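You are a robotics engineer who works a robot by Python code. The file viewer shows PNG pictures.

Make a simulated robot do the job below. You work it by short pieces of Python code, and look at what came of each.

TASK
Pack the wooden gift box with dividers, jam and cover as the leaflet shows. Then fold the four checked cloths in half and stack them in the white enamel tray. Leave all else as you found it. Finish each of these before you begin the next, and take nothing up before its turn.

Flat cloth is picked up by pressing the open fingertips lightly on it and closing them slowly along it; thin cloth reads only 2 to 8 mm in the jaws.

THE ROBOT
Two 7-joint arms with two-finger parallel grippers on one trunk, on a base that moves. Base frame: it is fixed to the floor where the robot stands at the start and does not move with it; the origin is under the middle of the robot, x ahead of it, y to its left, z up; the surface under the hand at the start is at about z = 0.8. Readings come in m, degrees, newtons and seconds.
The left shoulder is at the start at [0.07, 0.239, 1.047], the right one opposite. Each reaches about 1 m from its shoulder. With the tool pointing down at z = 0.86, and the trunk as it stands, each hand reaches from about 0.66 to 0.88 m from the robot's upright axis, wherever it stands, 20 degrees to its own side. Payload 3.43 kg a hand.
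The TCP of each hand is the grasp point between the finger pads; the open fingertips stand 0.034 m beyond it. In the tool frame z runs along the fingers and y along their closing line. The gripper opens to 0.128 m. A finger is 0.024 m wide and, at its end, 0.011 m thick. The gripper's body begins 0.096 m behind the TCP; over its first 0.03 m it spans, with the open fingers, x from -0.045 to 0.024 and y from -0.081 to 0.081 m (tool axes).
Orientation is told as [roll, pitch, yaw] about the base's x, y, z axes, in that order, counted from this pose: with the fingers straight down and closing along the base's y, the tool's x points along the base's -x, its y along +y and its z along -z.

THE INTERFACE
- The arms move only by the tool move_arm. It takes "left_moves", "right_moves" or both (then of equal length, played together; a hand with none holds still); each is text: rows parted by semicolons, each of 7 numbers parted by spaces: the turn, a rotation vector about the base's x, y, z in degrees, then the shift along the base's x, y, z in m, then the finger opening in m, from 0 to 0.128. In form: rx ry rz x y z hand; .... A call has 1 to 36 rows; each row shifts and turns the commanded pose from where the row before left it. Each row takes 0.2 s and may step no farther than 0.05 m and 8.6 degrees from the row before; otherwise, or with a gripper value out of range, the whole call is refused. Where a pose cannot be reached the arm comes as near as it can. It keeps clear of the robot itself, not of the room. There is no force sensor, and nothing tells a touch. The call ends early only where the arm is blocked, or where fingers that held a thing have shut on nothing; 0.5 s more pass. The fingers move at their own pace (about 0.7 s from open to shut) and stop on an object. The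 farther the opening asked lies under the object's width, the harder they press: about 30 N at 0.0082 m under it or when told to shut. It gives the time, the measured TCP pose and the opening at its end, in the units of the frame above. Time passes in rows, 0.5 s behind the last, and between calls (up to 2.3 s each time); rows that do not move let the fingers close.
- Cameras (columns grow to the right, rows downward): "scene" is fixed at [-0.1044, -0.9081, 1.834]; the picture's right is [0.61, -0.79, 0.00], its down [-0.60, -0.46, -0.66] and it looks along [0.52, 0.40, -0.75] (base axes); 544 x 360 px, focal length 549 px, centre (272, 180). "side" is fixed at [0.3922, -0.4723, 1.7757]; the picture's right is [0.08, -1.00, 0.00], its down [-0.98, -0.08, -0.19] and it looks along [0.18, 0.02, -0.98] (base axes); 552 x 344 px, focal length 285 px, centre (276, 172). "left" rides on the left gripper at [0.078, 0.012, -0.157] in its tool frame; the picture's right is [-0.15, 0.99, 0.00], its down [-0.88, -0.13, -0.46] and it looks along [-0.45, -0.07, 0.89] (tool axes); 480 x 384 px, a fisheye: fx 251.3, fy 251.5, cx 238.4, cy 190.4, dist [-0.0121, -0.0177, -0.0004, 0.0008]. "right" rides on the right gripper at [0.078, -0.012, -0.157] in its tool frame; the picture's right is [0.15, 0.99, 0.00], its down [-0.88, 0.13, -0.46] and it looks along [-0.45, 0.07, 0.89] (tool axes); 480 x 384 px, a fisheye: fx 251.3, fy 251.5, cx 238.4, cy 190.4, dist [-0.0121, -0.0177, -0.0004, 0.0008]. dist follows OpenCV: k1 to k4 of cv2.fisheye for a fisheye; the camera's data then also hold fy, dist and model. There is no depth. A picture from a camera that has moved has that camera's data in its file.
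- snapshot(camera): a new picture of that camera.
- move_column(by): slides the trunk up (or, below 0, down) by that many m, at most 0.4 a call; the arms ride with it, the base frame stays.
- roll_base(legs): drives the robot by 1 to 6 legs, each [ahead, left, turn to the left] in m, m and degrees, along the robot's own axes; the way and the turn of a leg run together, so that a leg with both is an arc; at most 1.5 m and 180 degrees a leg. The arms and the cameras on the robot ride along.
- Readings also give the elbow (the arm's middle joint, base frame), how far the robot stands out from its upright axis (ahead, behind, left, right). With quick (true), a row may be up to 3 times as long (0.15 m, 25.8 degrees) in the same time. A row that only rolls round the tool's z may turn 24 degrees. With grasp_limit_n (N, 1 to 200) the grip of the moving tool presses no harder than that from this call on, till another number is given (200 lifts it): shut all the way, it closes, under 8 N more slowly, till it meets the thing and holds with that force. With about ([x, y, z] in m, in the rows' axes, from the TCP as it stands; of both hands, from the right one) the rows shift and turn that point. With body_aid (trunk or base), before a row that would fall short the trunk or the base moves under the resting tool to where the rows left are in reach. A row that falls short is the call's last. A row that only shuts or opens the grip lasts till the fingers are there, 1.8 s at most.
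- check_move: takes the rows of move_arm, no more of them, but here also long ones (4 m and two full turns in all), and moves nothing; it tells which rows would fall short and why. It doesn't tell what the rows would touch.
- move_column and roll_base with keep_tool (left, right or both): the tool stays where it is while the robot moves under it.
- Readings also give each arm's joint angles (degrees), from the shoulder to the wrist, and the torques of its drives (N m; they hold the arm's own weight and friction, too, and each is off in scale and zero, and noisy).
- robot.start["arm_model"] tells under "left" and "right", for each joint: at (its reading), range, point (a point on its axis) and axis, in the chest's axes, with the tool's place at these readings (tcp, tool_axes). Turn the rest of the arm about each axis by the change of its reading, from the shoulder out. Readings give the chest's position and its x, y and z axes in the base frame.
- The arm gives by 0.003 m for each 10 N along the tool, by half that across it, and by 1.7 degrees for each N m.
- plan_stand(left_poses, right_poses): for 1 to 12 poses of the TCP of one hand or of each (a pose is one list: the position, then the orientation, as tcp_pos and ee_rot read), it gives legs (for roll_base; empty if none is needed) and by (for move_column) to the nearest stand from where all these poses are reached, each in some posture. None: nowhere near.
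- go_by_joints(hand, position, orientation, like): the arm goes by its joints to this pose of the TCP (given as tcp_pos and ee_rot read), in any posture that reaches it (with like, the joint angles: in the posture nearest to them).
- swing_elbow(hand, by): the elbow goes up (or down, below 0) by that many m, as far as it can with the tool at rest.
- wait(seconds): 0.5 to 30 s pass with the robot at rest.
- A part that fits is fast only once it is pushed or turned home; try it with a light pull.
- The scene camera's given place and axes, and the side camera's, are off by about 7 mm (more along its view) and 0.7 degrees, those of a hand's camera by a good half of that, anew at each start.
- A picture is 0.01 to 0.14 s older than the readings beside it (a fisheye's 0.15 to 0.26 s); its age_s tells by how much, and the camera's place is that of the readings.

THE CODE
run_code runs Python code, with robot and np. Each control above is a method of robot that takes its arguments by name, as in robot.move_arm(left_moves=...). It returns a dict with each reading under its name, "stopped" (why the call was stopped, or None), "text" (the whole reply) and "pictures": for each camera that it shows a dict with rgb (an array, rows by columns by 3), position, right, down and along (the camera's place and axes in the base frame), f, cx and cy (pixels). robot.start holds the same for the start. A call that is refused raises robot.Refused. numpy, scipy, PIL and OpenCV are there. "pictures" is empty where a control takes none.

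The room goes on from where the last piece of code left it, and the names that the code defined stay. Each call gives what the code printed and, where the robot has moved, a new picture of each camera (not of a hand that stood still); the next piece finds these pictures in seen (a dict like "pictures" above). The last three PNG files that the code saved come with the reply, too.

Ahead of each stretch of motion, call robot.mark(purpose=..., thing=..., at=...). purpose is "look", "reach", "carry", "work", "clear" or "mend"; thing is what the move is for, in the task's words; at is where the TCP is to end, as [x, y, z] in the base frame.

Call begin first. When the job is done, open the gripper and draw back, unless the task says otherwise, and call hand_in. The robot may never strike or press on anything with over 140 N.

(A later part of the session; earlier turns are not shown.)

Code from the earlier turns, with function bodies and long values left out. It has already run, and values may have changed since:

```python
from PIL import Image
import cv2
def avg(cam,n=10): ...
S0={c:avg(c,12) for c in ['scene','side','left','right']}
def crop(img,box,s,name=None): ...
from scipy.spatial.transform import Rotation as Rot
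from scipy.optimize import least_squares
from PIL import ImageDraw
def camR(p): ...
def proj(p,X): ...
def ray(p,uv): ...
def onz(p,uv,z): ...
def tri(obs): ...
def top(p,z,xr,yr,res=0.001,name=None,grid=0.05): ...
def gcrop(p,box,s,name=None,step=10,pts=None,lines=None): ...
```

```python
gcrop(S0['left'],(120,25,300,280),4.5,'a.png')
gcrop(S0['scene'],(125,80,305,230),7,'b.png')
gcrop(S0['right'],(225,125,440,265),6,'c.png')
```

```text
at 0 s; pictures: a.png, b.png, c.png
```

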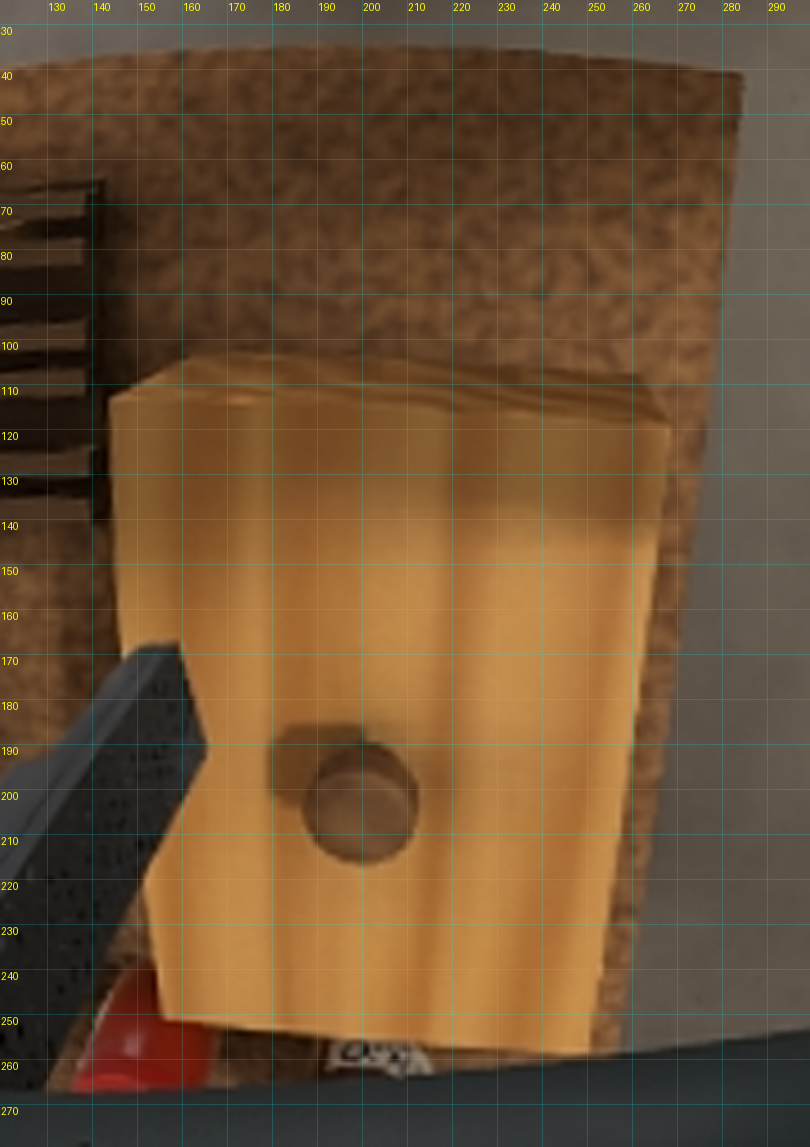

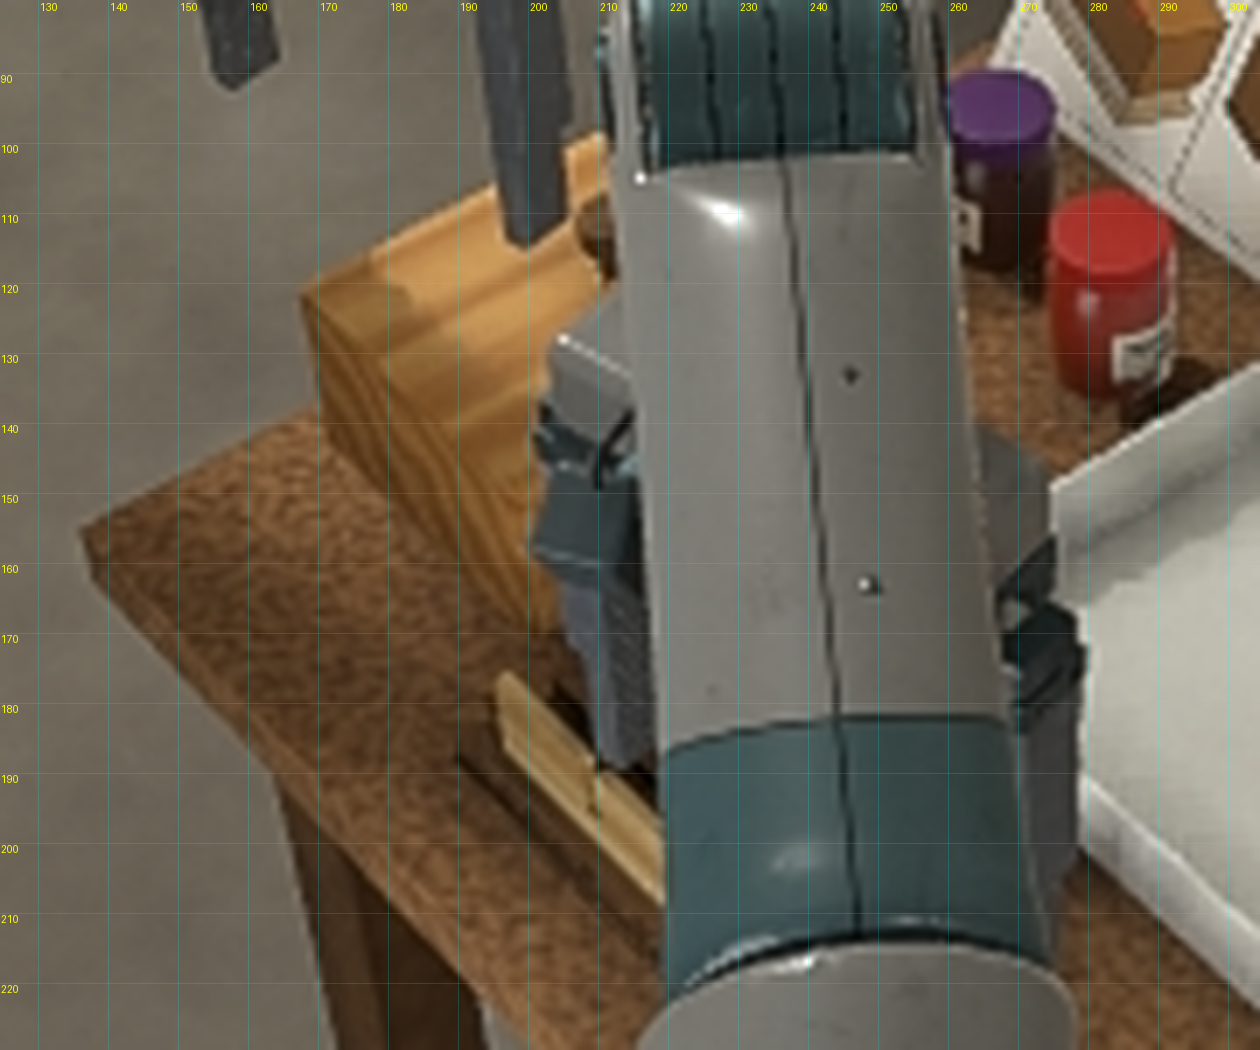

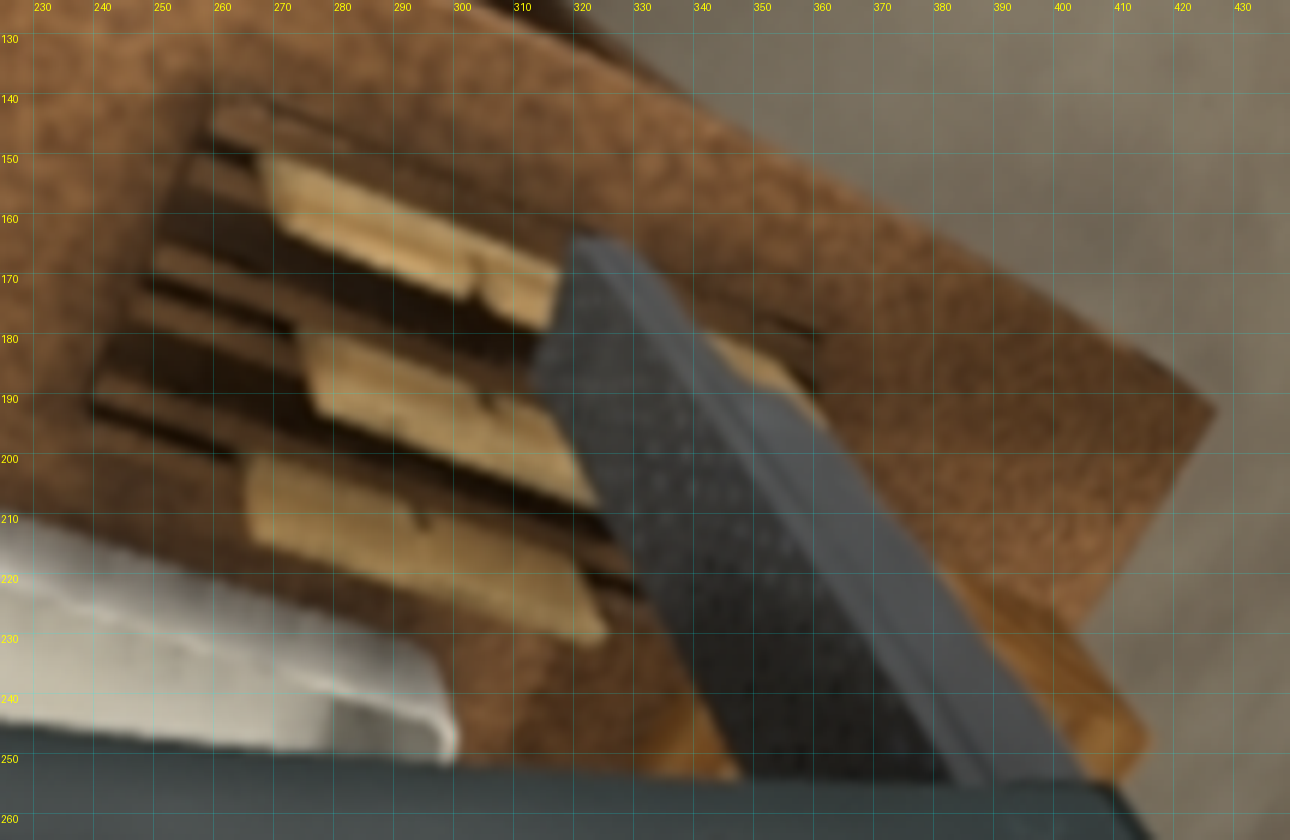

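```python
np.set_printoptions(precision=4,suppress=True,linewidth=150)
R0=np.array([[-1,0,0],[0,1,0],[0,0,-1.]])
def toolR(rpy): return Rot.from_euler('xyz',rpy,degrees=True).as_matrix()@R0
def corr(p,c):
    # c: rotvec (cam axes), shift (cam axes)
    R=camR(p); q=dict(p); R2=Rot.from_rotvec(c[:3]).as_matrix().T@R
    q['right'],q['down'],q['along']=R2; q['position']=p['position']+c[3:6]@R; return q
F={
'tFL':dict(side=(148.5,190.3),scene=(136,155),left=(284.5,41),right=(427.3,192.7)),
'cFL':dict(side=(155.2,161.3),scene=(167.3,121.4),left=(268.3,119.3),right=(416.3,247.7)),
'cBL':dict(side=(176.5,108.2),left=(250.3,259)),
'cBR':dict(side=(214.3,119.7),left=(155.8,251)),
'cFR':dict(side=(194.3,176.3),left=(143.7,113.2)),
'knob':dict(side=(182.7,138),left=(199.3,205.5)),
'LL':dict(side=(205.8,191.8),scene=(196.3,176),left=(113,77.3)),
'LR':dict(left=(27.5,91.5),right=(272,161.5)),
'S1R':dict(left=(39.8,116),right=(277.7,191.5),side=(250.3,193.4)),
'S1L':dict(left=(96,110.5),side=(218.5,182.7)),
'S2R':dict(left=(43,141.5),right=(266.7,213),side=(254.5,182.2)),
'S2L':dict(left=(98.7,140.3),right=(324.5,230.5),side=(222,171.2)),
'rimBL':dict(scene=(304.3,232.5),right=(175.5,185)),
'plFL':dict(right=(209.3,104.7),left=(9.5,78.3)),
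'plBL':dict(right=(184,183),left=(15.3,146.7),side=(294.8,189)),
'plBR':dict(scene=(367,293.7),side=(349.5,205.7)),
'plFR':dict(scene=(319,333.5),right=(98.3,73),side=(339.2,245.3)),
'rimBR':dict(scene=(362,285.5),right=(79.7,151)),
'Y1':dict(scene=(358.3,320.5),side=(362.7,235.2),right=(50.3,103)),
'R1':dict(scene=(395,292.3),side=(371.5,205),right=(44.7,160)),
'P1':dict(scene=(396.5,234.2),side=(352.3,164.5)),
'Y2':dict(scene=(416.8,199.6),side=(350.3,130.8)),
'P2':dict(scene=(267,94.7),side=(206.3,95.5)),
'R2':dict(scene=(283.3,112.7),side=(228.3,106)),
'bBL':dict(right=(44.5,185),side=(389,181.5),scene=(444.3,297.5)),
}
cams=['scene','side','left','right']; names=list(F)
X0=np.array([tri([(S0[c],uv) for c,uv in F[n].items()])[0] for n in names])
def res(x):
    C={c:corr(S0[c],x[6*i:6*i+6]) for i,c in enumerate(cams)}; X=x[24:].reshape(-1,3); r=[]
    for n,Xi in zip(names,X):
        for c,uv in F[n].items(): r+=list((proj(C[c],Xi)-uv)/0.5)
    for i,c in enumerate(cams):
        k=1 if i<2 else 0.55
        r+=list(x[6*i:6*i+3]/np.radians(0.5*k))+list(x[6*i+3:6*i+6]/(0.006*k))
    zs=[X[names.index(n),2] for n in ['Y1','R1','P1','Y2','P2','R2']]
    r+=list((zs-np.mean(zs))/0.0005)
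    zs=[X[names.index(n),2] for n in ['cFL','cBL','cBR','cFR']]
    r+=list((zs-np.mean(zs))/0.0005)
    r.append((X[names.index('tFL'),2]+0.001-X[names.index('bBL'),2])/0.001)
    return np.array(r)
s=least_squares(res,np.r_[np.zeros(24),X0.ravel()],loss='soft_l1')
CC={c:s.x[6*i:6*i+6] for i,c in enumerate(cams)}
for c in cams: print(c,np.degrees(CC[c][:3]),CC[c][3:])
PT=dict(zip(names,s.x[24:].reshape(-1,3)))
C0={c:corr(S0[c],CC[c]) for c in cams}
for n,x0 in zip(names,X0): print(n,PT[n],x0,[np.round(proj(C0[c],PT[n])-uv,1) for c,uv in F[n].items()])
```

```text
scene [-0.0618 -0.01    0.2473] [-0.0001  0.0016  0.0014]
side [-0.2715 -0.009   0.055 ] [-0.0012 -0.0004  0.0026]
left [ 0.0234 -0.0087 -0.2038] [ 0.0024 -0.0005  0.0004]
right [-0.1423 -0.0496  0.1169] [-0.0031  0.0004 -0.0024]
tFL [ 0.4685 -0.0235  0.7965] [ 0.4696 -0.024   0.7976] [array([-0.2,  0.7]), array([-0. ,  0.3]), array([-0. ,  0.2]), array([0.1, 0.3])]
cFL [ 0.5583 -0.0656  0.8746] [ 0.559  -0.0654  0.8746] [array([-0.1,  0.4]), array([ 0.1, -0.3]), array([-0., -0.]), array([0. , 0.1])]
cBL [ 0.7457 -0.1077  0.8747] [ 0.7481 -0.109   0.8757] [array([ 0.1, -0.1]), array([ 0., -0.])]
cBR [ 0.7157 -0.2392  0.8747] [ 0.717  -0.2403  0.8772] [array([0.3, 0.1]), array([ 0.1, -0. ])]
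cFR [ 0.5284 -0.1973  0.8747] [ 0.5266 -0.1987  0.8764] [array([ 0.1, -2.1]), array([-0. , -0.2])]
knob [ 0.6367 -0.1523  0.8994] [ 0.6386 -0.1537  0.9014] [array([0.1, 0.3]), array([0. , 0.1])]
LL [ 0.4769 -0.2363  0.8529] [ 0.4783 -0.2366  0.8559] [array([0.3, 0.2]), array([-0. , -0.2]), array([ 0.1, -0. ])]
LR [ 0.4424 -0.3955  0.8512] [ 0.441  -0.3936  0.854 ] [array([-0. ,  0.5]), array([ 0.2, -0.3])]
S1R [ 0.4873 -0.378   0.8517] [ 0.4866 -0.378   0.853 ] [array([-0.1, -0. ]), array([-0.1, -0.2]), array([-0.4, -0.9])]
S1L [ 0.5106 -0.2724  0.8511] [ 0.5121 -0.2732  0.8538] [array([-0., -0.]), array([ 0., -0.])]
S2R [ 0.526  -0.3867  0.8514] [ 0.5249 -0.3872  0.8524] [array([-0.2,  0.1]), array([-0.1, -0.4]), array([-0.7, -1.3])]
S2L [ 0.5495 -0.2805  0.8507] [ 0.5494 -0.2801  0.8521] [array([ 0.1, -0.3]), array([-0. ,  0.5]), array([0.4, 0.1])]
rimBL [ 0.5061 -0.5312  0.8376] [ 0.5087 -0.5285  0.8343] [array([ 0.1, -0.1]), array([ 0. , -0.1])]
plFL [ 0.3839 -0.4951  0.805 ] [ 0.3834 -0.4918  0.8083] [array([-0. ,  0.1]), array([ 0. , -0.1])]
plBL [ 0.5168 -0.5236  0.8061] [ 0.5173 -0.5231  0.8065] [array([-0.1, -0.1]), array([0., 0.]), array([-0.3, -0.1])]
plBR [ 0.4765 -0.714   0.8036] [ 0.4797 -0.7142  0.8064] [array([-0.2,  0. ]), array([ 0.2, -0.2])]
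plFR [ 0.3421 -0.6842  0.8041] [ 0.3449 -0.6839  0.8015] [array([ 0.4, -0.2]), array([ 0.2, -0.1]), array([-0. ,  0.3])]
rimBR [ 0.4676 -0.7027  0.8377] [ 0.4705 -0.701   0.8347] [array([-0.,  0.]), array([-0.,  0.])]
Y1 [ 0.3822 -0.7422  0.8638] [ 0.3853 -0.7423  0.8617] [array([-0. ,  0.3]), array([-0.1,  0.1]), array([0. , 0.3])]
R1 [ 0.4789 -0.768   0.8637] [ 0.4828 -0.7684  0.8601] [array([-0.1, -0.1]), array([ 0.1, -0. ]), array([-0.2,  0. ])]
P1 [ 0.6055 -0.7022  0.8638] [ 0.6079 -0.7023  0.8686] [array([-0. ,  0.1]), array([-0. , -0.1])]
Y2 [ 0.7189 -0.692   0.8637] [ 0.7224 -0.6918  0.8672] [array([-0. , -0.1]), array([0.1, 0.1])]
P2 [ 0.804  -0.1977  0.8638] [ 0.8072 -0.1965  0.8658] [array([-0.1,  0. ]), array([ 0.1, -0.1])]
R2 [ 0.7723 -0.2764  0.8638] [ 0.7749 -0.276   0.8669] [array([0.1, 0. ]), array([-0.1, -0. ])]
bBL [ 0.5704 -0.8475  0.7975] [ 0.5755 -0.8485  0.7935] [array([-0. ,  0.2]), array([-0.1,  0.2]), array([-0. ,  0.1])]
at 0 s; pictures: none, as the robot has not moved
```

```python
AM=robot.start['arm_model']
def fk(h,q,full=False):
    m=AM[h]; R=np.eye(3); t=np.zeros(3); pts=[]; axs=[]
    for i in range(7):
        p=np.array(m['point'][i]); a=np.array(m['axis'][i]); a=a/np.linalg.norm(a)
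        pts.append(R@p+t); axs.append(R@a)
        Ri=Rot.from_rotvec(a*np.radians(q[i]-m['at'][i])).as_matrix()
        t=R@(p-Ri@p)+t; R=R@Ri
    P=R@np.array(m['tcp'])+t; T=R@np.array(m['tool_axes']).T
    return (P,T,np.array(pts),np.array(axs)) if full else (P,T)
def ik(h,P,T,q0,chest=(0.0037,-0.0023,1.0466),head=0):
    Rc=Rot.from_euler('z',head,degrees=True).as_matrix(); Pc=Rc.T@(np.array(P)-chest); Tc=Rc.T@T
    rg=np.array(AM[h]['range']); q0=np.clip(q0,rg[:,0]+1,rg[:,1]-1)
    def r(q):
        p,t=fk(h,q); return np.r_[(p-Pc)*1000,Rot.from_matrix(t@Tc.T).as_rotvec()*300,(q-q0)*0.01]
    s=least_squares(r,q0,bounds=(rg[:,0],rg[:,1]),max_nfev=60); return s.x,np.linalg.norm(s.fun[:6])
TY=-12.3
Uv=np.array([np.sin(np.radians(TY)),-np.cos(np.radians(TY)),0]); Vv=np.array([np.cos(np.radians(TY)),np.sin(np.radians(TY)),0]); O=np.array([0.4685,-0.0235,0]); Zv=np.array([0,0,1.])
def W(u,v,z=0): return O+u*Uv+v*Vv+z*Zv
def UV(X): X=np.asarray(X); return np.stack([(X-O)@Uv,(X-O)@Vv,X[...,2]],-1)
for n in PT: print(n,UV(PT[n]))
print('robot',UV([0,0,0]))
for ub,vb,dz in [(0.55,-0.45,0),(0.55,-0.45,0.15),(0.65,-0.45,0.15)]:
    ch=W(ub,vb,1.0466+dz); print('stand',ub,vb,dz)
    for nm,(u,v,z),yaw in [('L',(0.288,0.054,0.865),77.7),('box',(0.576,0.086,0.87),77.7),('box',(0.576,0.086,0.87),-12.3),('box',(0.576,0.086,0.87),167.7),('P2',(0.1,0.365,0.885),33),('knob',(0.09,0.19,0.91),77.7)]:
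        q,e=ik('left',W(u,v,z),toolR([0,0,yaw]),np.array(AM['left']['at']),ch,TY); print(nm,yaw,np.round(q),round(e,1))
```

```text
tFL [ 0.     -0.      0.7965]
cFL [0.022  0.0967 0.8746]
cBL [0.0232 0.2888 0.8747]
cBR [0.158  0.2875 0.8747]
cFR [0.1571 0.0955 0.8747]
knob [0.09   0.1918 0.8994]
LL [0.2062 0.0535 0.8529]
LR [0.369  0.0538 0.8512]
S1R [0.3423 0.0939 0.8517]
S1L [0.2342 0.0942 0.8511]
S2R [0.3426 0.1336 0.8514]
S2L [0.2339 0.1339 0.8507]
rimBL [0.488  0.1449 0.8376]
plFL [0.4788 0.0178 0.805 ]
plBL [0.4784 0.1537 0.8061]
plBR [0.6729 0.1549 0.8036]
plFR [0.6725 0.0172 0.8041]
rimBR [0.6638 0.1438 0.8377]
Y1 [0.7206 0.0688 0.8638]
R1 [0.7252 0.1688 0.8637]
P1 [0.634  0.2784 0.8638]
Y2 [0.5998 0.3871 0.8637]
P2 [0.0987 0.3649 0.8638]
R2 [0.1824 0.3507 0.8638]
bBL [0.7834 0.2751 0.7975]
robot [ 0.0768 -0.4628  0.    ]
stand 0.55 -0.45 0
L 77.7 [ 96.  53. -89. 121. -84.  93. -22.] 0.0
box 77.7 [ 98.  13. -91. 100. -82.  90.  -3.] 0.0
box -12.3 [ 94.  13. -87. 101. -85.  94. -92.] 0.0
box 167.7 [ 136.   -7. -143.  101.  -31.   43.   55.] 0.0
P2 33 [  96.   20.  -91.   10.  -90.   94. -145.] 10.1
knob 77.7 [ 99.  56. -88.  82. -86. 100. -63.] 0.0
stand 0.55 -0.45 0.15
L 77.7 [  77.   52.  -89.  120. -102.   86.  -22.] 0.0
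box 77.7 [  78.   13.  -88.  100. -102.   91.   -4.] 0.0
box -12.3 [ 83.  13. -95. 100. -98.  85. -93.] 0.0
box 167.7 [  72.   13.  -82.  100. -106.   97.   85.] 0.0
P2 33 [  84.   20.  -86.   10.  -93.   84. -145.] 10.2
knob 77.7 [ 86.  57. -92.  84. -92.  85. -63.] 0.0
stand 0.65 -0.45 0.15
L 77.7 [  79.   64.  -92.  117. -100.   82.  -36.] 0.0
box 77.7 [  77.   26.  -87.  108. -102.   91.   -8.] 0.0
box -12.3 [ 82.  26. -94. 108. -99.  85. -97.] 0.0
box 167.7 [  77.   26.  -87.  108. -102.   91.   82.] 0.0
P2 33 [  83.   27.  -85.   10.  -94.   81. -151.] 35.8
knob 77.7 [ 86.  60. -92.  72. -90.  84. -78.] 0.0
at 0 s; pictures: none, as the robot has not moved
```

```python
ST=dict(robot.start)
def upd(r):
    global ST
    for k,v in r.items():
        if k not in('pictures',): ST[k]=v
    return r
def show(r=None):
    r=r or ST
    for k in ['stopped','time','left_tcp_pos','left_ee_rot','left_finger_gap','left_joint angles','right_tcp_pos','right_ee_rot','right_finger_gap','right_joint angles','robot x, y, heading','chest position']:
        if k in r: print(k,r[k])
def base_pose():
    ax=np.array(ST['chest axes']); hd=np.degrees(np.arctan2(ax[0][1],ax[0][0])); b=ST['robot x, y, heading']; return np.array([b[0],b[1]]),hd
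def leg_to(P,hd):
    b,h0=base_pose(); th=hd-h0; d=np.array(P[:2])-b
    a=np.radians(h0+th/2); Rm=np.array([[np.cos(a),np.sin(a)],[-np.sin(a),np.cos(a)]]); al=Rm@d/np.sinc(np.radians(th/2)/np.pi)
    return [float(al[0]),float(al[1]),float(th)]
leg=leg_to(W(0.42,-0.40),TY); print(leg)
robot.mark(purpose='reach',thing='long divider',at=[float(x) for x in W(0.288,0.054,0.87)])
r=upd(robot.roll_base(legs=[leg])); print(r['text'])
```

```text
[0.02641755315224671, -0.34889593567908894, -12.3]
time: 2.8
left_tcp_pos: [0.5333, -0.5881, 0.9807]
left_ee_rot: [0.2, 0.1, -12.5]
left_finger_gap: 0.1279
left_joint angles: [103.4, 1.2, -81.9, 78.5, -78.4, 100.7, -100.7]
left_joint torques: [24.37, 2.94, 10.15, -0.91, 0.13, -0.03, 0.13]
left_elbow: [0.509, -0.254, 1.151]
right_tcp_pos: [0.2876, -0.8837, 1.0173]
right_ee_rot: [0.0, 0.1, -12.4]
right_finger_gap: 0.1279
right_joint angles: [154.6, 74.5, -128.5, 120.7, 115.4, -103.5, 43.6]
right_joint torques: [12.4, -18.8, 8.22, -3.94, 0.18, 0.11, 0.19]
right_elbow: [-0.008, -1.022, 1.164]
trunk travel left (down, up): [-0.527, 0.413]
robot x, y, heading: [-0.0151, -0.3597, -12.5]
stands out: [0.63, 0.3, 0.3, 0.73]
chest position: [-0.0097, -0.3638, 1.0465]
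chest axes: [[0.9762, -0.2166, -0.0036], [0.2166, 0.9762, 0.0028], [0.0029, -0.0035, 1.0]]
at 3 s; pictures: scene, right, left, side
```

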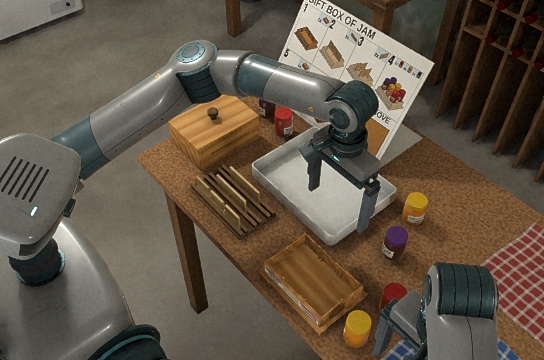

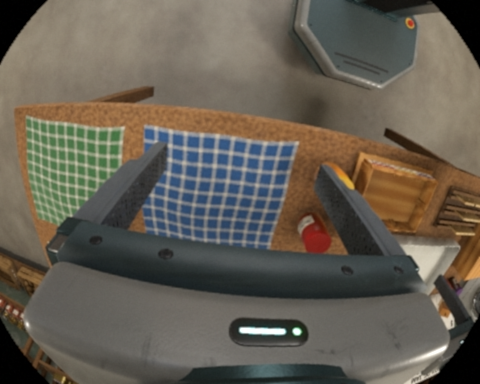

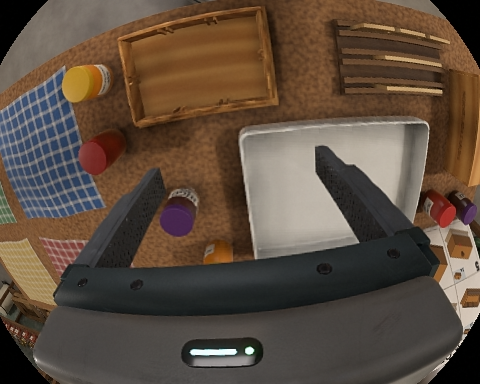

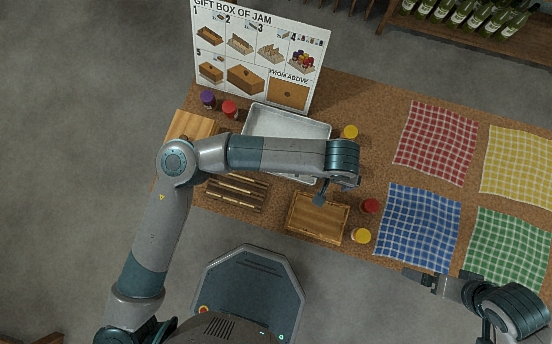

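```python
S1={c:avg(c,12) for c in ['scene','side','left','right']}
for c in S1: print(c,S1[c]['position'],S1[c]['along'])
gcrop(S1['left'],(105,0,290,140),7.5,'a.png')
gcrop(S1['left'],(320,5,480,135),8,'b.png')
gcrop(S1['scene'],(160,85,380,340),4.5,'c.png')
```

```text
scene [-0.1044 -0.9081  1.834 ] [ 0.5236  0.4    -0.7522]
side [ 0.3922 -0.4723  1.7757] [ 0.1847  0.0157 -0.9827]
left [ 0.4603 -0.561   1.1368] [ 0.4235 -0.1586 -0.892 ]
right [ 0.21   -0.8783  1.1748] [ 0.4521 -0.0296 -0.8915]
at 3 s; pictures: a.png, b.png, c.png
```

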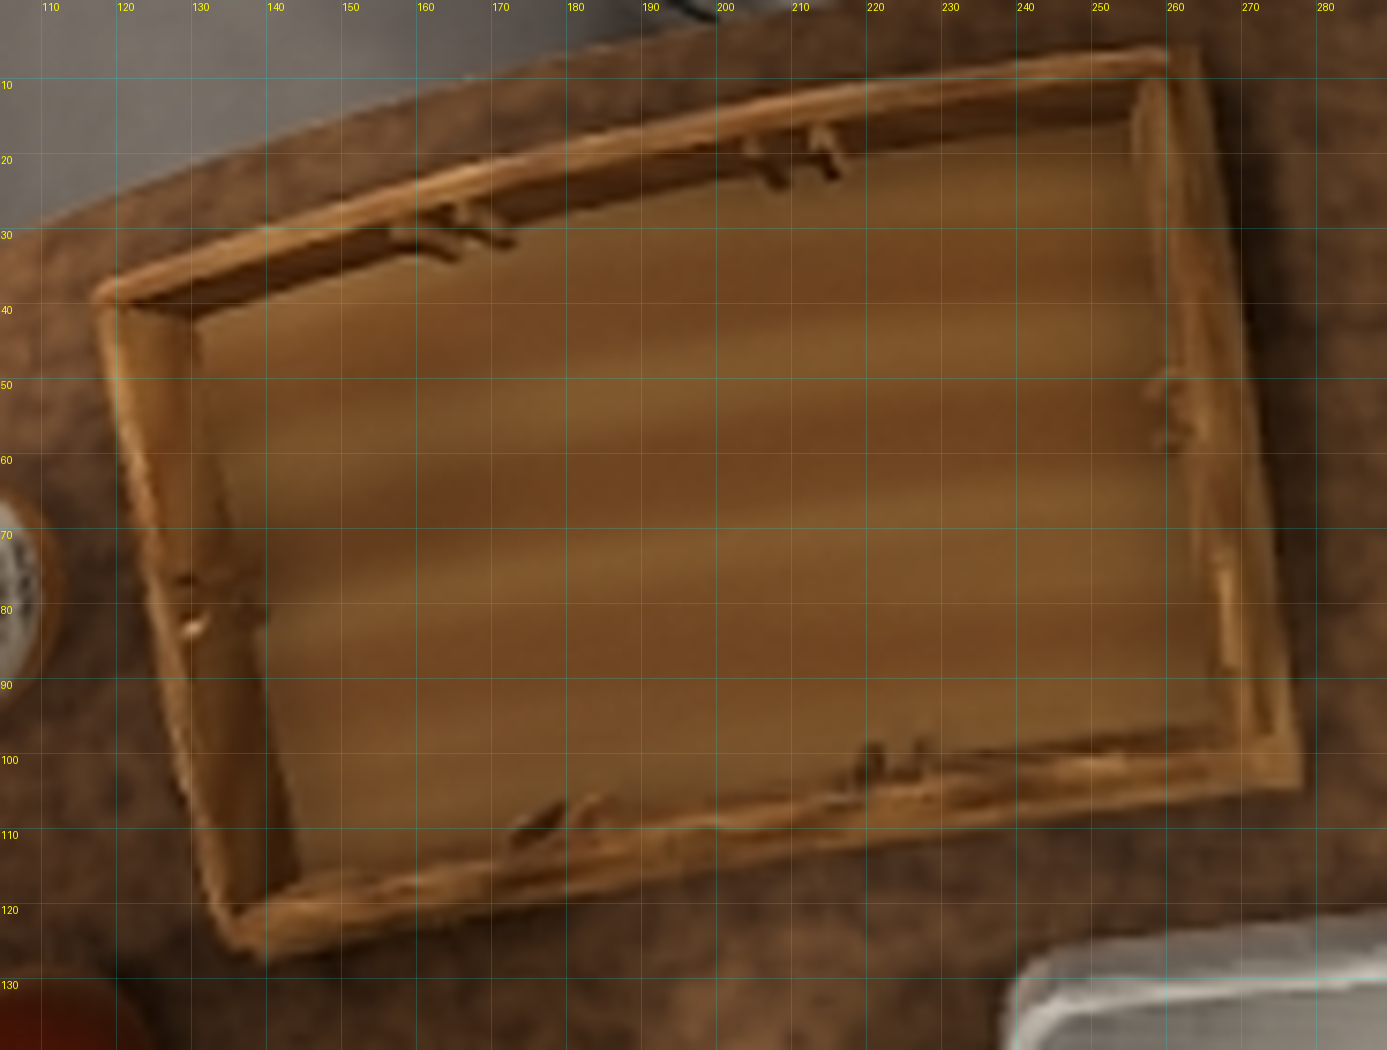

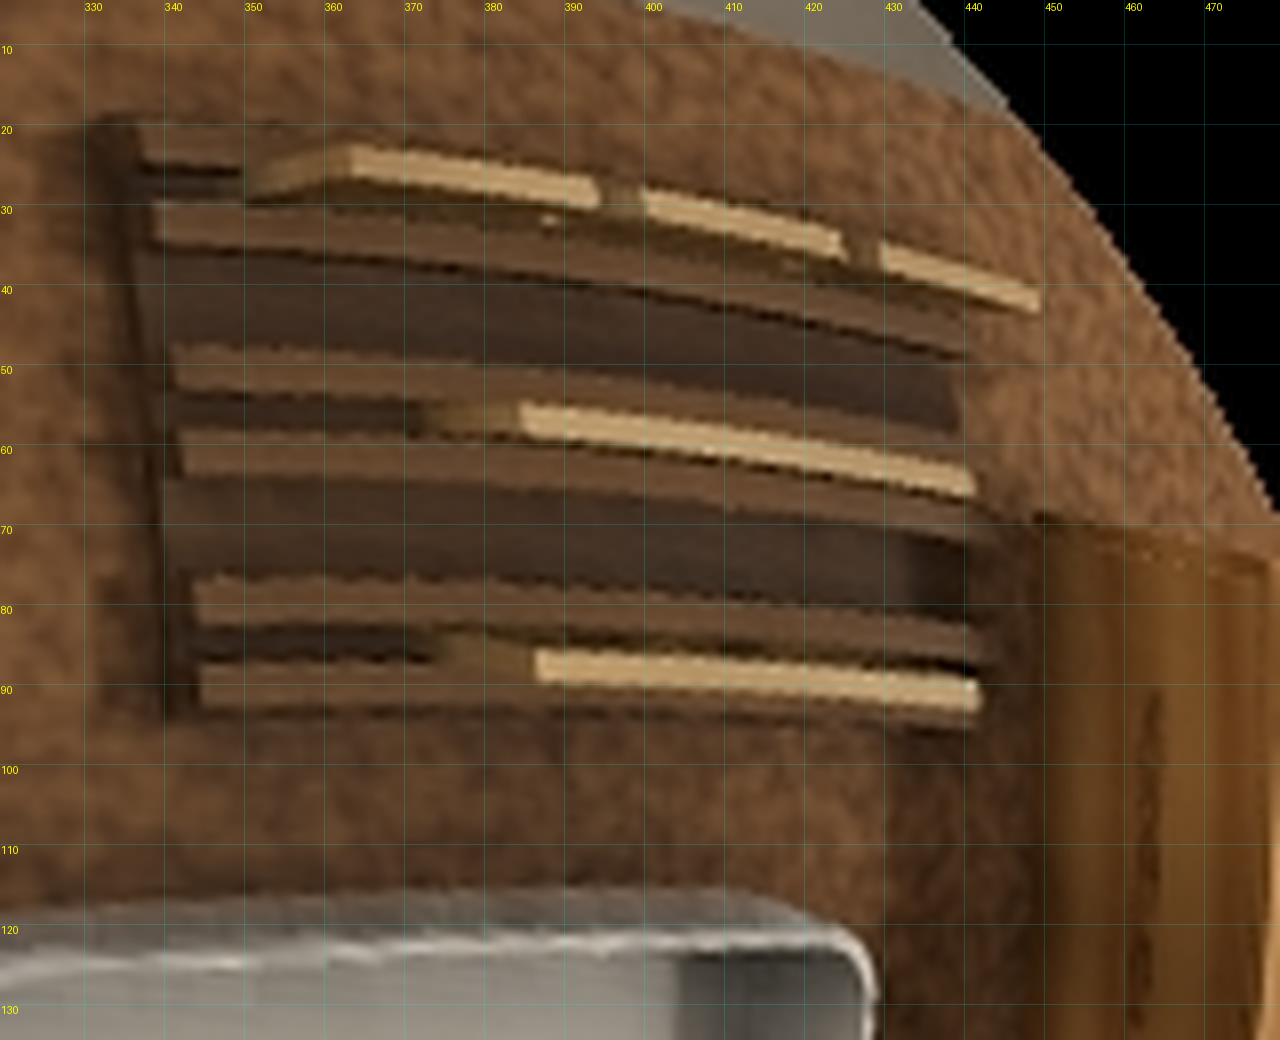

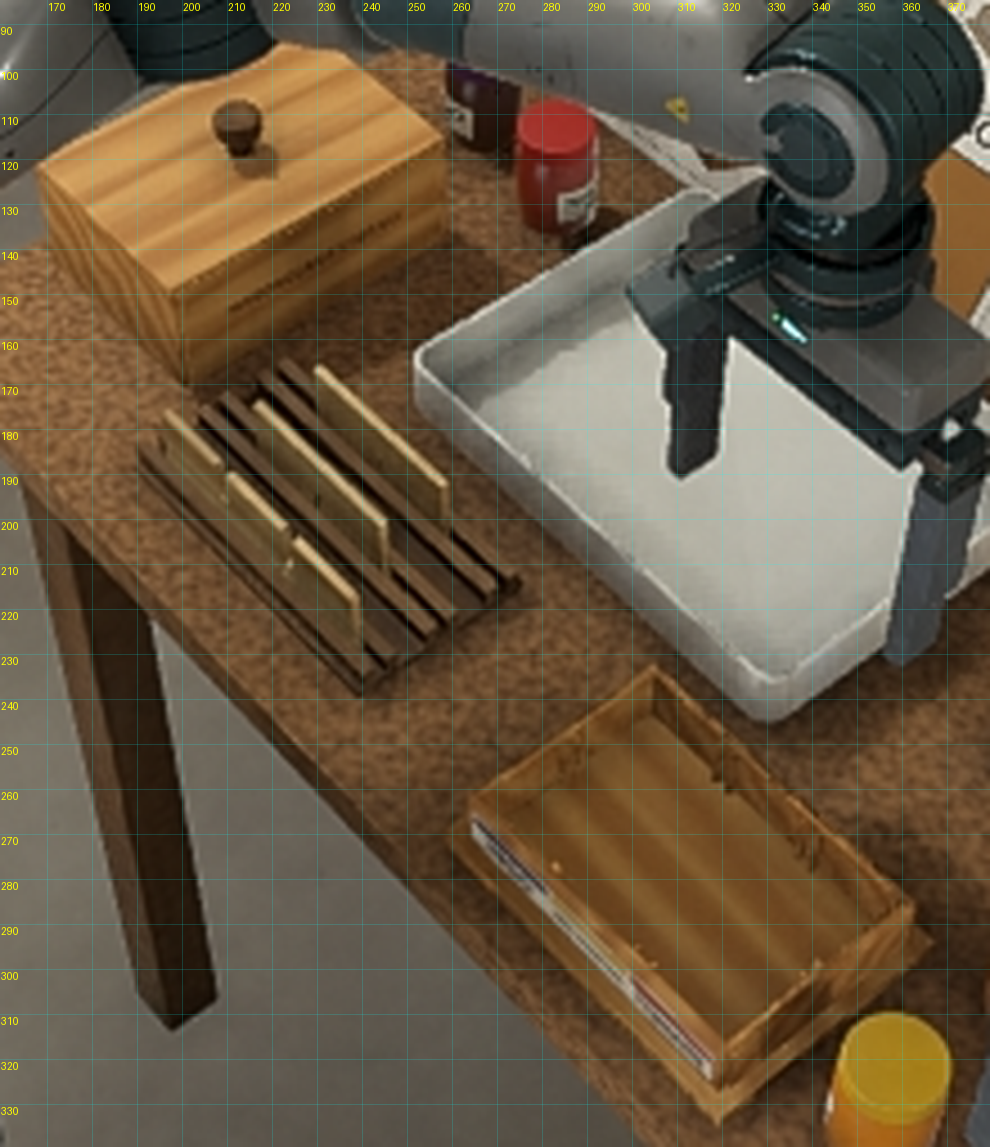

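```python
VW={}  # name -> (cam,pic)
for c in cams: VW[c+'0']=(c,S0[c])
for c in ['left','right']: VW[c+'1']=(c,S1[c])
VW['scene1']=('scene',S1['scene']); VW['side1']=('side',S1['side'])
OB={n:{c+'0':uv for c,uv in F[n].items()} for n in F}
del OB['cFR']['side0']
def addo(v,**k):
    for n,uv in k.items(): OB.setdefault(n,{})[v]=uv
addo('left1',LR=(363.5,24.6),LL=(449.4,42),S1R=(384.6,57),S1L=(441.3,65),S2R=(386.5,87.6),S2L=(442,91.3),plBL=(278.3,104.4),plFL=(264.4,5.5),rimFR=(116.7,38),rimBR=(134,125.5),rimFL=(260.3,5.7))
addo('scene1',LR=(239,217),S1R=(245,200.3),S2R=(258.5,192),S1L=(216.7,174),S2L=(229.7,166.2),knob=(212,110.8),cFR=(197.5,148.7),cBR=(258,115.5),rimFL=(263.5,263.3))
addo('right0',rimFR=(91,81.5))
VC={v:np.zeros(6) for v in VW}; ZT=0.7965
def view(v): c,p=VW[v]; return corr(corr(p,CC[c]),VC.get(v,np.zeros(6)))
def rect(p,z,ur,vr,res):
    us=np.arange(ur[0],ur[1],res); vs=np.arange(vr[1],vr[0],-res); Ug,Vg=np.meshgrid(us,vs)
    X=O+Ug[...,None]*Uv+Vg[...,None]*Vv+z*Zv; uv=proj(p,X).astype(np.float32)
    src=p.get('f32',p['rgb']).astype(np.float32)
    return cv2.remap(src,uv[...,0],uv[...,1],cv2.INTER_CUBIC),us,vs
def topuv(p,z,ur,vr,res=0.0005,name=None,grid=0.02,gain=1,lines=None):
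    a,us,vs=rect(p,z,ur,vr,res); im=Image.fromarray(np.clip(a*gain,0,255).astype(np.uint8)); d=ImageDraw.Draw(im,'RGBA')
    if grid:
        for u in np.arange(np.ceil(ur[0]/grid)*grid,ur[1],grid):
            c=(u-ur[0])/res; d.line([(c,0),(c,im.height)],fill=(0,255,255,50)); d.text((c+2,2),f'{u:.2f}',fill=(255,255,0,255))
        for v in np.arange(np.ceil(vr[0]/grid)*grid,vr[1],grid):
            r=(vr[1]-v)/res; d.line([(0,r),(im.width,r)],fill=(0,255,255,50)); d.text((2,r),f'{v:.2f}',fill=(255,255,0,255))
    if lines:
        for L in lines: d.line([((a_-ur[0])/res,(vr[1]-b_)/res) for a_,b_ in L],fill=(0,255,0,200))
    if name: im.save(name)
    return im
def bare(u,v):
    boxes=[(0.01,0.17,0.085,0.3),(0.18,0.40,0.03,0.16),(0.47,0.68,0.01,0.16),(0.24,0.56,0.17,0.43),(0.77,1.5,0.0,0.7),(0,0.6,0.41,0.7)]
    return 0.02<u and 0.018<v<0.6 and not any(a-0.012<u<b+0.012 and c-0.012<v<d+0.012 for a,b,c,d in boxes)
TM=[]
def texmatch(va,vb,thr=0.75,hw=12,sr=6):
    A,us,vs=rect(view(va),ZT,(0,0.8),(0,0.6),0.001); B,_,_=rect(view(vb),ZT,(0,0.8),(0,0.6),0.001)
    def prep(I):
        g=np.log(np.clip(I.mean(2),5,None)); return cv2.GaussianBlur(g,(0,0),1.0)-cv2.GaussianBlur(g,(0,0),5)
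    def brown(I): 
        I=cv2.GaussianBlur(I,(0,0),1.5)+1; return ((I[...,0]/I[...,1]>1.12)&(I[...,0]/I[...,1]<1.9)&(I[...,1]/I[...,2]>1.1)&(I[...,1]/I[...,2]<2.0)&(I.mean(2)>20))
    a,b=prep(A),prep(B); m=brown(A)&brown(B); out=[]
    for r in range(20,a.shape[0]-19,18):
        for c in range(20,a.shape[1]-19,18):
            if not bare(us[c],vs[r]) or not m[r-hw:r+hw+1,c-hw:c+hw+1].all(): continue
            t=a[r-hw:r+hw+1,c-hw:c+hw+1]
            if t.std()>0.09 or b[r-hw:r+hw+1,c-hw:c+hw+1].std()>0.09: continue
            s=cv2.matchTemplate(b[r-hw-sr:r+hw+sr+1,c-hw-sr:c+hw+sr+1],t,cv2.TM_CCOEFF_NORMED)
            i,j=np.unravel_index(s.argmax(),s.shape)
            if s.max()<thr or i in(0,2*sr) or j in(0,2*sr): continue
            di=i-sr+0.5*(s[i-1,j]-s[i+1,j])/(s[i-1,j]-2*s[i,j]+s[i+1,j]); dj=j-sr+0.5*(s[i,j-1]-s[i,j+1])/(s[i,j-1]-2*s[i,j]+s[i,j+1])
            out.append((proj(view(va),W(us[c],vs[r],ZT)),proj(view(vb),W(us[c]+dj*0.001,vs[r]-di*0.001,ZT)),(dj,di)))
    if len(out)>=3:
        TM[:]=[t for t in TM if (t[0],t[1])!=(va,vb)]
        TM.append((va,vb,np.array([o[0] for o in out]),np.array([o[1] for o in out])))
        d=np.array([o[2] for o in out]); print(va,vb,len(out),np.median(d,0),d.std(0))
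def BA(verbose=True):
    global ZT,PT
    names=[n for n in OB if len(OB[n])>=2]; hv=[v for v in VW if VW[v][0] in('left','right')]
    X0=np.array([tri([(view(v),uv) for v,uv in OB[n].items()])[0] for n in names]); nv=24+6*len(hv)
    idx={v:([i for i,n in enumerate(names) if v in OB[n]],np.array([OB[n][v] for n in names if v in OB[n]])) for v in VW}
    def res(x):
        C={}
        for v,(c,p) in VW.items():
            q=corr(p,x[6*cams.index(c):6*cams.index(c)+6])
            if v in hv: k=24+6*hv.index(v); q=corr(q,x[k:k+6])
            C[v]=q
        zt=x[nv]; X=x[nv+1:].reshape(-1,3); r=[]
        for v,(ii,uv) in idx.items():
            if ii: r.append(((proj(C[v],X[ii])-uv)/0.5).ravel())
        for i,c in enumerate(cams):
            k=1 if i<2 else 0.55
            r+=[x[6*i:6*i+3]/np.radians(0.5*k),x[6*i+3:6*i+6]/(0.006*k)]
        y=x[24:nv].reshape(-1,6); r+=[(y[:,:3]/np.radians(0.1)).ravel(),(y[:,3:]/0.0005).ravel()]
        for grp in (['Y1','R1','P1','Y2','P2','R2'],['cFL','cBL','cBR','cFR'],['LL','LR','S1L','S1R','S2L','S2R']):
            zs=np.array([X[names.index(n),2] for n in grp]); r.append((zs-zs.mean())/0.0005)
        r.append([(X[names.index('tFL'),2]-zt)/0.001])
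        for va,vb,a,b in TM:
            w=0.0005 if va in hv and vb in hv else 0.001
            r.append(((onz(C[va],a,zt)-onz(C[vb],b,zt))[:,:2]/w/max(1,np.sqrt(len(a)/25))).ravel())
        return np.concatenate(r)
    s=least_squares(res,np.r_[np.concatenate([CC[c] for c in cams]),np.concatenate([VC.get(v,np.zeros(6)) for v in hv]),ZT,X0.ravel()],loss='soft_l1',x_scale=0.001,max_nfev=30)
    for i,c in enumerate(cams): CC[c]=s.x[6*i:6*i+6]; print(c,np.degrees(CC[c][:3]),CC[c][3:])
    for i,v in enumerate(hv): VC[v]=s.x[24+6*i:30+6*i]; print(v,np.round(np.degrees(VC[v][:3]),2),VC[v][3:])
    ZT=s.x[nv]; print('ZT',ZT); PT=dict(zip(names,s.x[nv+1:].reshape(-1,3)))
    if verbose:
        for n in names: print(n,UV(PT[n]),'max err %.1f'%max(np.abs(proj(view(v),PT[n])-uv).max() for v,uv in OB[n].items()))
BA(False)
for a,b in [('left0','left1'),('left0','right0'),('left1','right0'),('left1','right1'),('left1','scene0'),('left0','scene1'),('right0','right1'),('right0','scene0')]: texmatch(a,b,0.7)
BA()
topuv(view('left1'),0.837,(0.46,0.70),(0.0,0.17),0.0002,'a.png',0.01,1.5)
```

```text
scene [-0.0484  0.0673  0.1431] [-0.0009  0.002   0.0008]
side [-0.2293  0.1115 -0.0611] [-0.0026  0.      0.002 ]
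left [-0.0425 -0.0276 -0.2983] [ 0.0015 -0.0007  0.0012]
right [-0.1446 -0.0872  0.0815] [-0.0032  0.0011 -0.003 ]
left0 [-0.   -0.02 -0.01] [ 0.      0.0001 -0.0001]
right0 [-0.02 -0.01  0.01] [-0.0001  0.     -0.0001]
left1 [-0.01  0.02 -0.02] [-0.     -0.0001  0.0001]
right1 [ 0. -0.  0.] [ 0. -0. -0.]
ZT 0.7976492871268217
left0 left1 23 [-1.338   0.1574] [0.3688 0.178 ]
left0 right0 45 [-1.8431  0.0083] [0.2805 0.255 ]
left1 right0 38 [-0.1535 -0.3584] [0.4319 0.4438]
left1 right1 13 [-0.8102  0.2091] [1.3067 0.9131]
left1 scene0 56 [ 1.8442 -1.2144] [0.9175 1.3473]
left0 scene1 60 [-0.7074  0.1401] [1.8358 1.4789]
right0 right1 15 [-1.6944  0.6455] [0.5486 0.368 ]
right0 scene0 51 [1.4345 0.0246] [0.4942 0.295 ]
scene [ 0.1732 -0.0535  0.1359] [0.002  0.0062 0.0055]
side [-0.2142  0.0345  0.0193] [-0.0015 -0.0002  0.0021]
left [-0.3488 -0.0008 -0.2865] [ 0.0016 -0.0012 -0.0003]
right [-0.202  -0.1717  0.0608] [-0.0031  0.0017 -0.0028]
left0 [-0.    0.03  0.03] [-0.     -0.      0.0002]
right0 [ 0.04 -0.01  0.07] [ 0.      0.0001 -0.0001]
left1 [-0.03 -0.03 -0.06] [ 0.0001  0.     -0.0002]
right1 [-0.08 -0.01 -0.06] [-0.0001 -0.0001  0.0001]
ZT 0.7985961774768534
tFL [0.0012 0.0015 0.7982] max err 0.5
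cFL [0.0231 0.0974 0.8767] max err 0.7
cBL [0.0238 0.289  0.8769] max err 0.2
cBR [0.1582 0.2873 0.877 ] max err 0.5
cFR [0.1569 0.0965 0.877 ] max err 0.6
knob [0.0905 0.192  0.9013] max err 0.3
LL [0.2069 0.0547 0.8529] max err 0.5
LR [0.3688 0.055  0.8528] max err 0.7
S1R [0.3425 0.0951 0.8529] max err 1.1
S1L [0.2339 0.0951 0.853 ] max err 0.2
S2R [0.3427 0.1348 0.8529] max err 1.5
S2L [0.2339 0.1348 0.8527] max err 0.6
rimBL [0.4885 0.146  0.839 ] max err 0.2
plFL [0.479  0.0193 0.8054] max err 0.3
plBL [0.4791 0.1557 0.8063] max err 0.3
plBR [0.6729 0.1556 0.8057] max err 0.2
plFR [0.6726 0.0183 0.8061] max err 0.2
rimBR [0.6644 0.1453 0.8394] max err 0.6
Y1 [0.7207 0.0696 0.8658] max err 0.3
R1 [0.7251 0.1693 0.8657] max err 0.1
P1 [0.6339 0.2786 0.8657] max err 0.0
Y2 [0.5996 0.3871 0.8657] max err 0.2
P2 [0.0995 0.3649 0.8657] max err 0.1
R2 [0.1831 0.3507 0.8657] max err 0.1
bBL [0.7828 0.2748 0.8009] max err 0.4
rimFR [0.6635 0.0279 0.84  ] max err 0.3
rimFL [0.4879 0.0267 0.8342] max err 0.7
at 3 s; pictures: a.png
```

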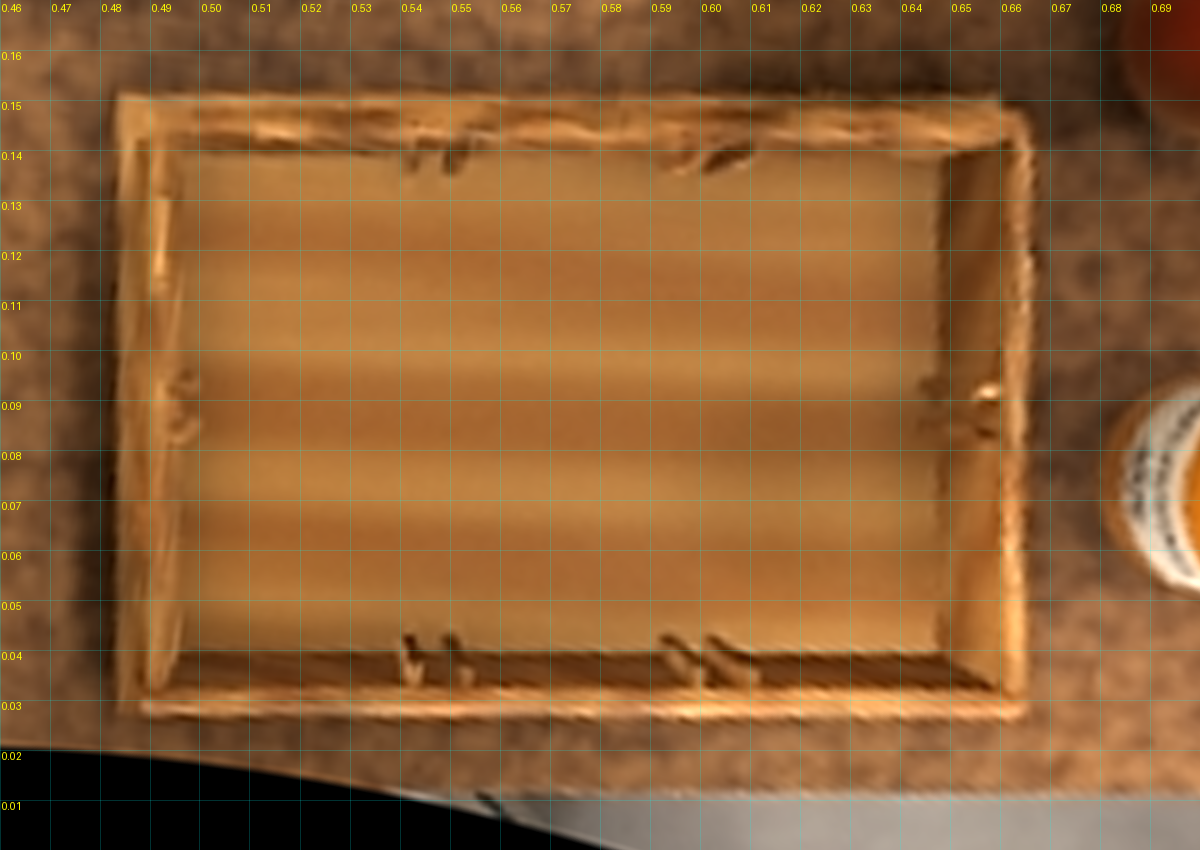

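```python
from scipy.spatial.transform import Slerp
CMD={}
def sync(h): CMD[h]=[np.array(ST[h+'_tcp_pos'],float),toolR(ST[h+'_ee_rot']),float(min(0.128,ST[h+'_finger_gap']))]
for h in('left','right'): sync(h); CMD[h][2]=0.128
def TR(yaw_t,pitch=0,roll=0):
    # yaw relative to the table; pitch about table's left axis (-U): negative pitch leans the fingers away (+V)
    return Rot.from_euler('z',TY,degrees=True).as_matrix()@Rot.from_euler('y',pitch,degrees=True).as_matrix()@Rot.from_euler('x',roll,degrees=True).as_matrix()@Rot.from_euler('z',yaw_t,degrees=True).as_matrix()@R0
def dense(h,wps,blend=0.02,vmax=0.044,wmax=7.8):
    # wps: (P,R,g[,speed]) ; returns dense samples with time cost
    P,R,g=CMD[h]; Ps=[P];Rs=[R];gs=[g];sp=[]
    for w in wps:
        Ps.append(Ps[-1] if w[0] is None else np.array(w[0],float)); Rs.append(Rs[-1] if w[1] is None else w[1]); gs.append(gs[-1] if w[2] is None else w[2]); sp.append(w[3] if len(w)>3 else vmax)
    T=[0]
    for i in range(len(wps)):
        ang=np.degrees(np.linalg.norm(Rot.from_matrix(Rs[i+1]@Rs[i].T).as_rotvec()))
        T.append(T[-1]+max(np.linalg.norm(Ps[i+1]-Ps[i])/sp[i],ang/wmax,1e-3))
    return np.array(T),np.array(Ps),Rs,np.array(gs)
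def sample(T,Ps,Rs,gs,n=None,smooth=1.0):
    # box-filtered time law: eases in and out and rounds the corners
    tot=T[-1]+smooth; n=n or max(1,int(np.ceil(tot-0.05))); sl=Slerp(T,Rot.from_matrix(Rs)); out=[]
    for k in range(1,n+1):
        t=np.clip(k/n*tot-np.linspace(0,smooth,15),0,T[-1])
        out.append((np.array([np.interp(t,T,Ps[:,j]).mean() for j in range(3)]),sl(t).mean().as_matrix(),float(np.interp(t,T,gs).mean())))
    return out
def rows_of(h,poses):
    P,R,g=CMD[h]; rows=[]
    for p,r_,g in poses:
        rv=np.degrees(Rot.from_matrix(r_@R.T).as_rotvec()); d=p-P
        rows.append(' '.join(f'{x:.4f}' for x in rv)+' '+' '.join(f'{x:.5f}' for x in d)+f' {np.clip(g,0,0.128):.4f}'); P,R=p,r_
    return '; '.join(rows)
def play(poses,check=False,quiet=False,**kw):
    a={h+'_moves':rows_of(h,ps) for h,ps in poses.items()}
    if check:
        r=robot.check_move(**a); print(r['text']); return r
    r=upd(robot.move_arm(**a,**kw))
    for h,ps in poses.items():
        CMD[h]=list(ps[-1]); e=np.array(r[h+'_tcp_pos'])-CMD[h][0]; er=np.degrees(Rot.from_matrix(toolR(r[h+'_ee_rot'])@CMD[h][1].T).as_rotvec())
        if not quiet: print(h,len(ps),'rows t',r['time'],'uvz',UV(r[h+'_tcp_pos']),'err mm',np.round([e@Uv*1e3,e@Vv*1e3,e[2]*1e3],1),'deg',np.round(er,1),'gap',r[h+'_finger_gap'],'q',np.round(r[h+'_joint angles']))
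    if r['stopped']:
        print('STOPPED',r['stopped'],r['text'])
        for h in poses: g=CMD[h][2]; sync(h); CMD[h][2]=g
        raise RuntimeError('stopped')
    return r
def go(h,wps,smooth=1.0,tail=(),check=False,**kw):
    ps=sample(*dense(h,wps),smooth=smooth)
    for g in tail: ps.append((ps[-1][0],ps[-1][1],g))
    return play({h:ps},check=check,**kw)
def grip(h,g,**kw): return play({h:[(CMD[h][0],CMD[h][1],g)]},**kw)
def mark(p,t,X): robot.mark(purpose=p,thing=t,at=[float(x) for x in X])
wp=[(W(0.288,0.055,0.965),TR(80),0.04),(W(0.288,0.055,0.925),TR(90),0.034)]
go('left',wp,check=True)
mark('reach','long divider',W(0.288,0.055,0.865))
go('left',wp)
VW['left2']=('left',avg('left',8))
gcrop(view('left2'),(90,0,390,260),4,'a.png',20,pts=[PT[n] for n in ['LL','LR','S1L','S1R','S2L','S2R']])
```

```text
every row is in reach
left 13 rows t 6.9 uvz [0.2872 0.054  0.9256] err mm [-0.8 -1.   0.6] deg [ 0.3  0.  -0.1] gap 0.033 q [106.  39. -89. 127. -73.  91.  -1.]
at 7 s; pictures: scene, left, side, a.png
```

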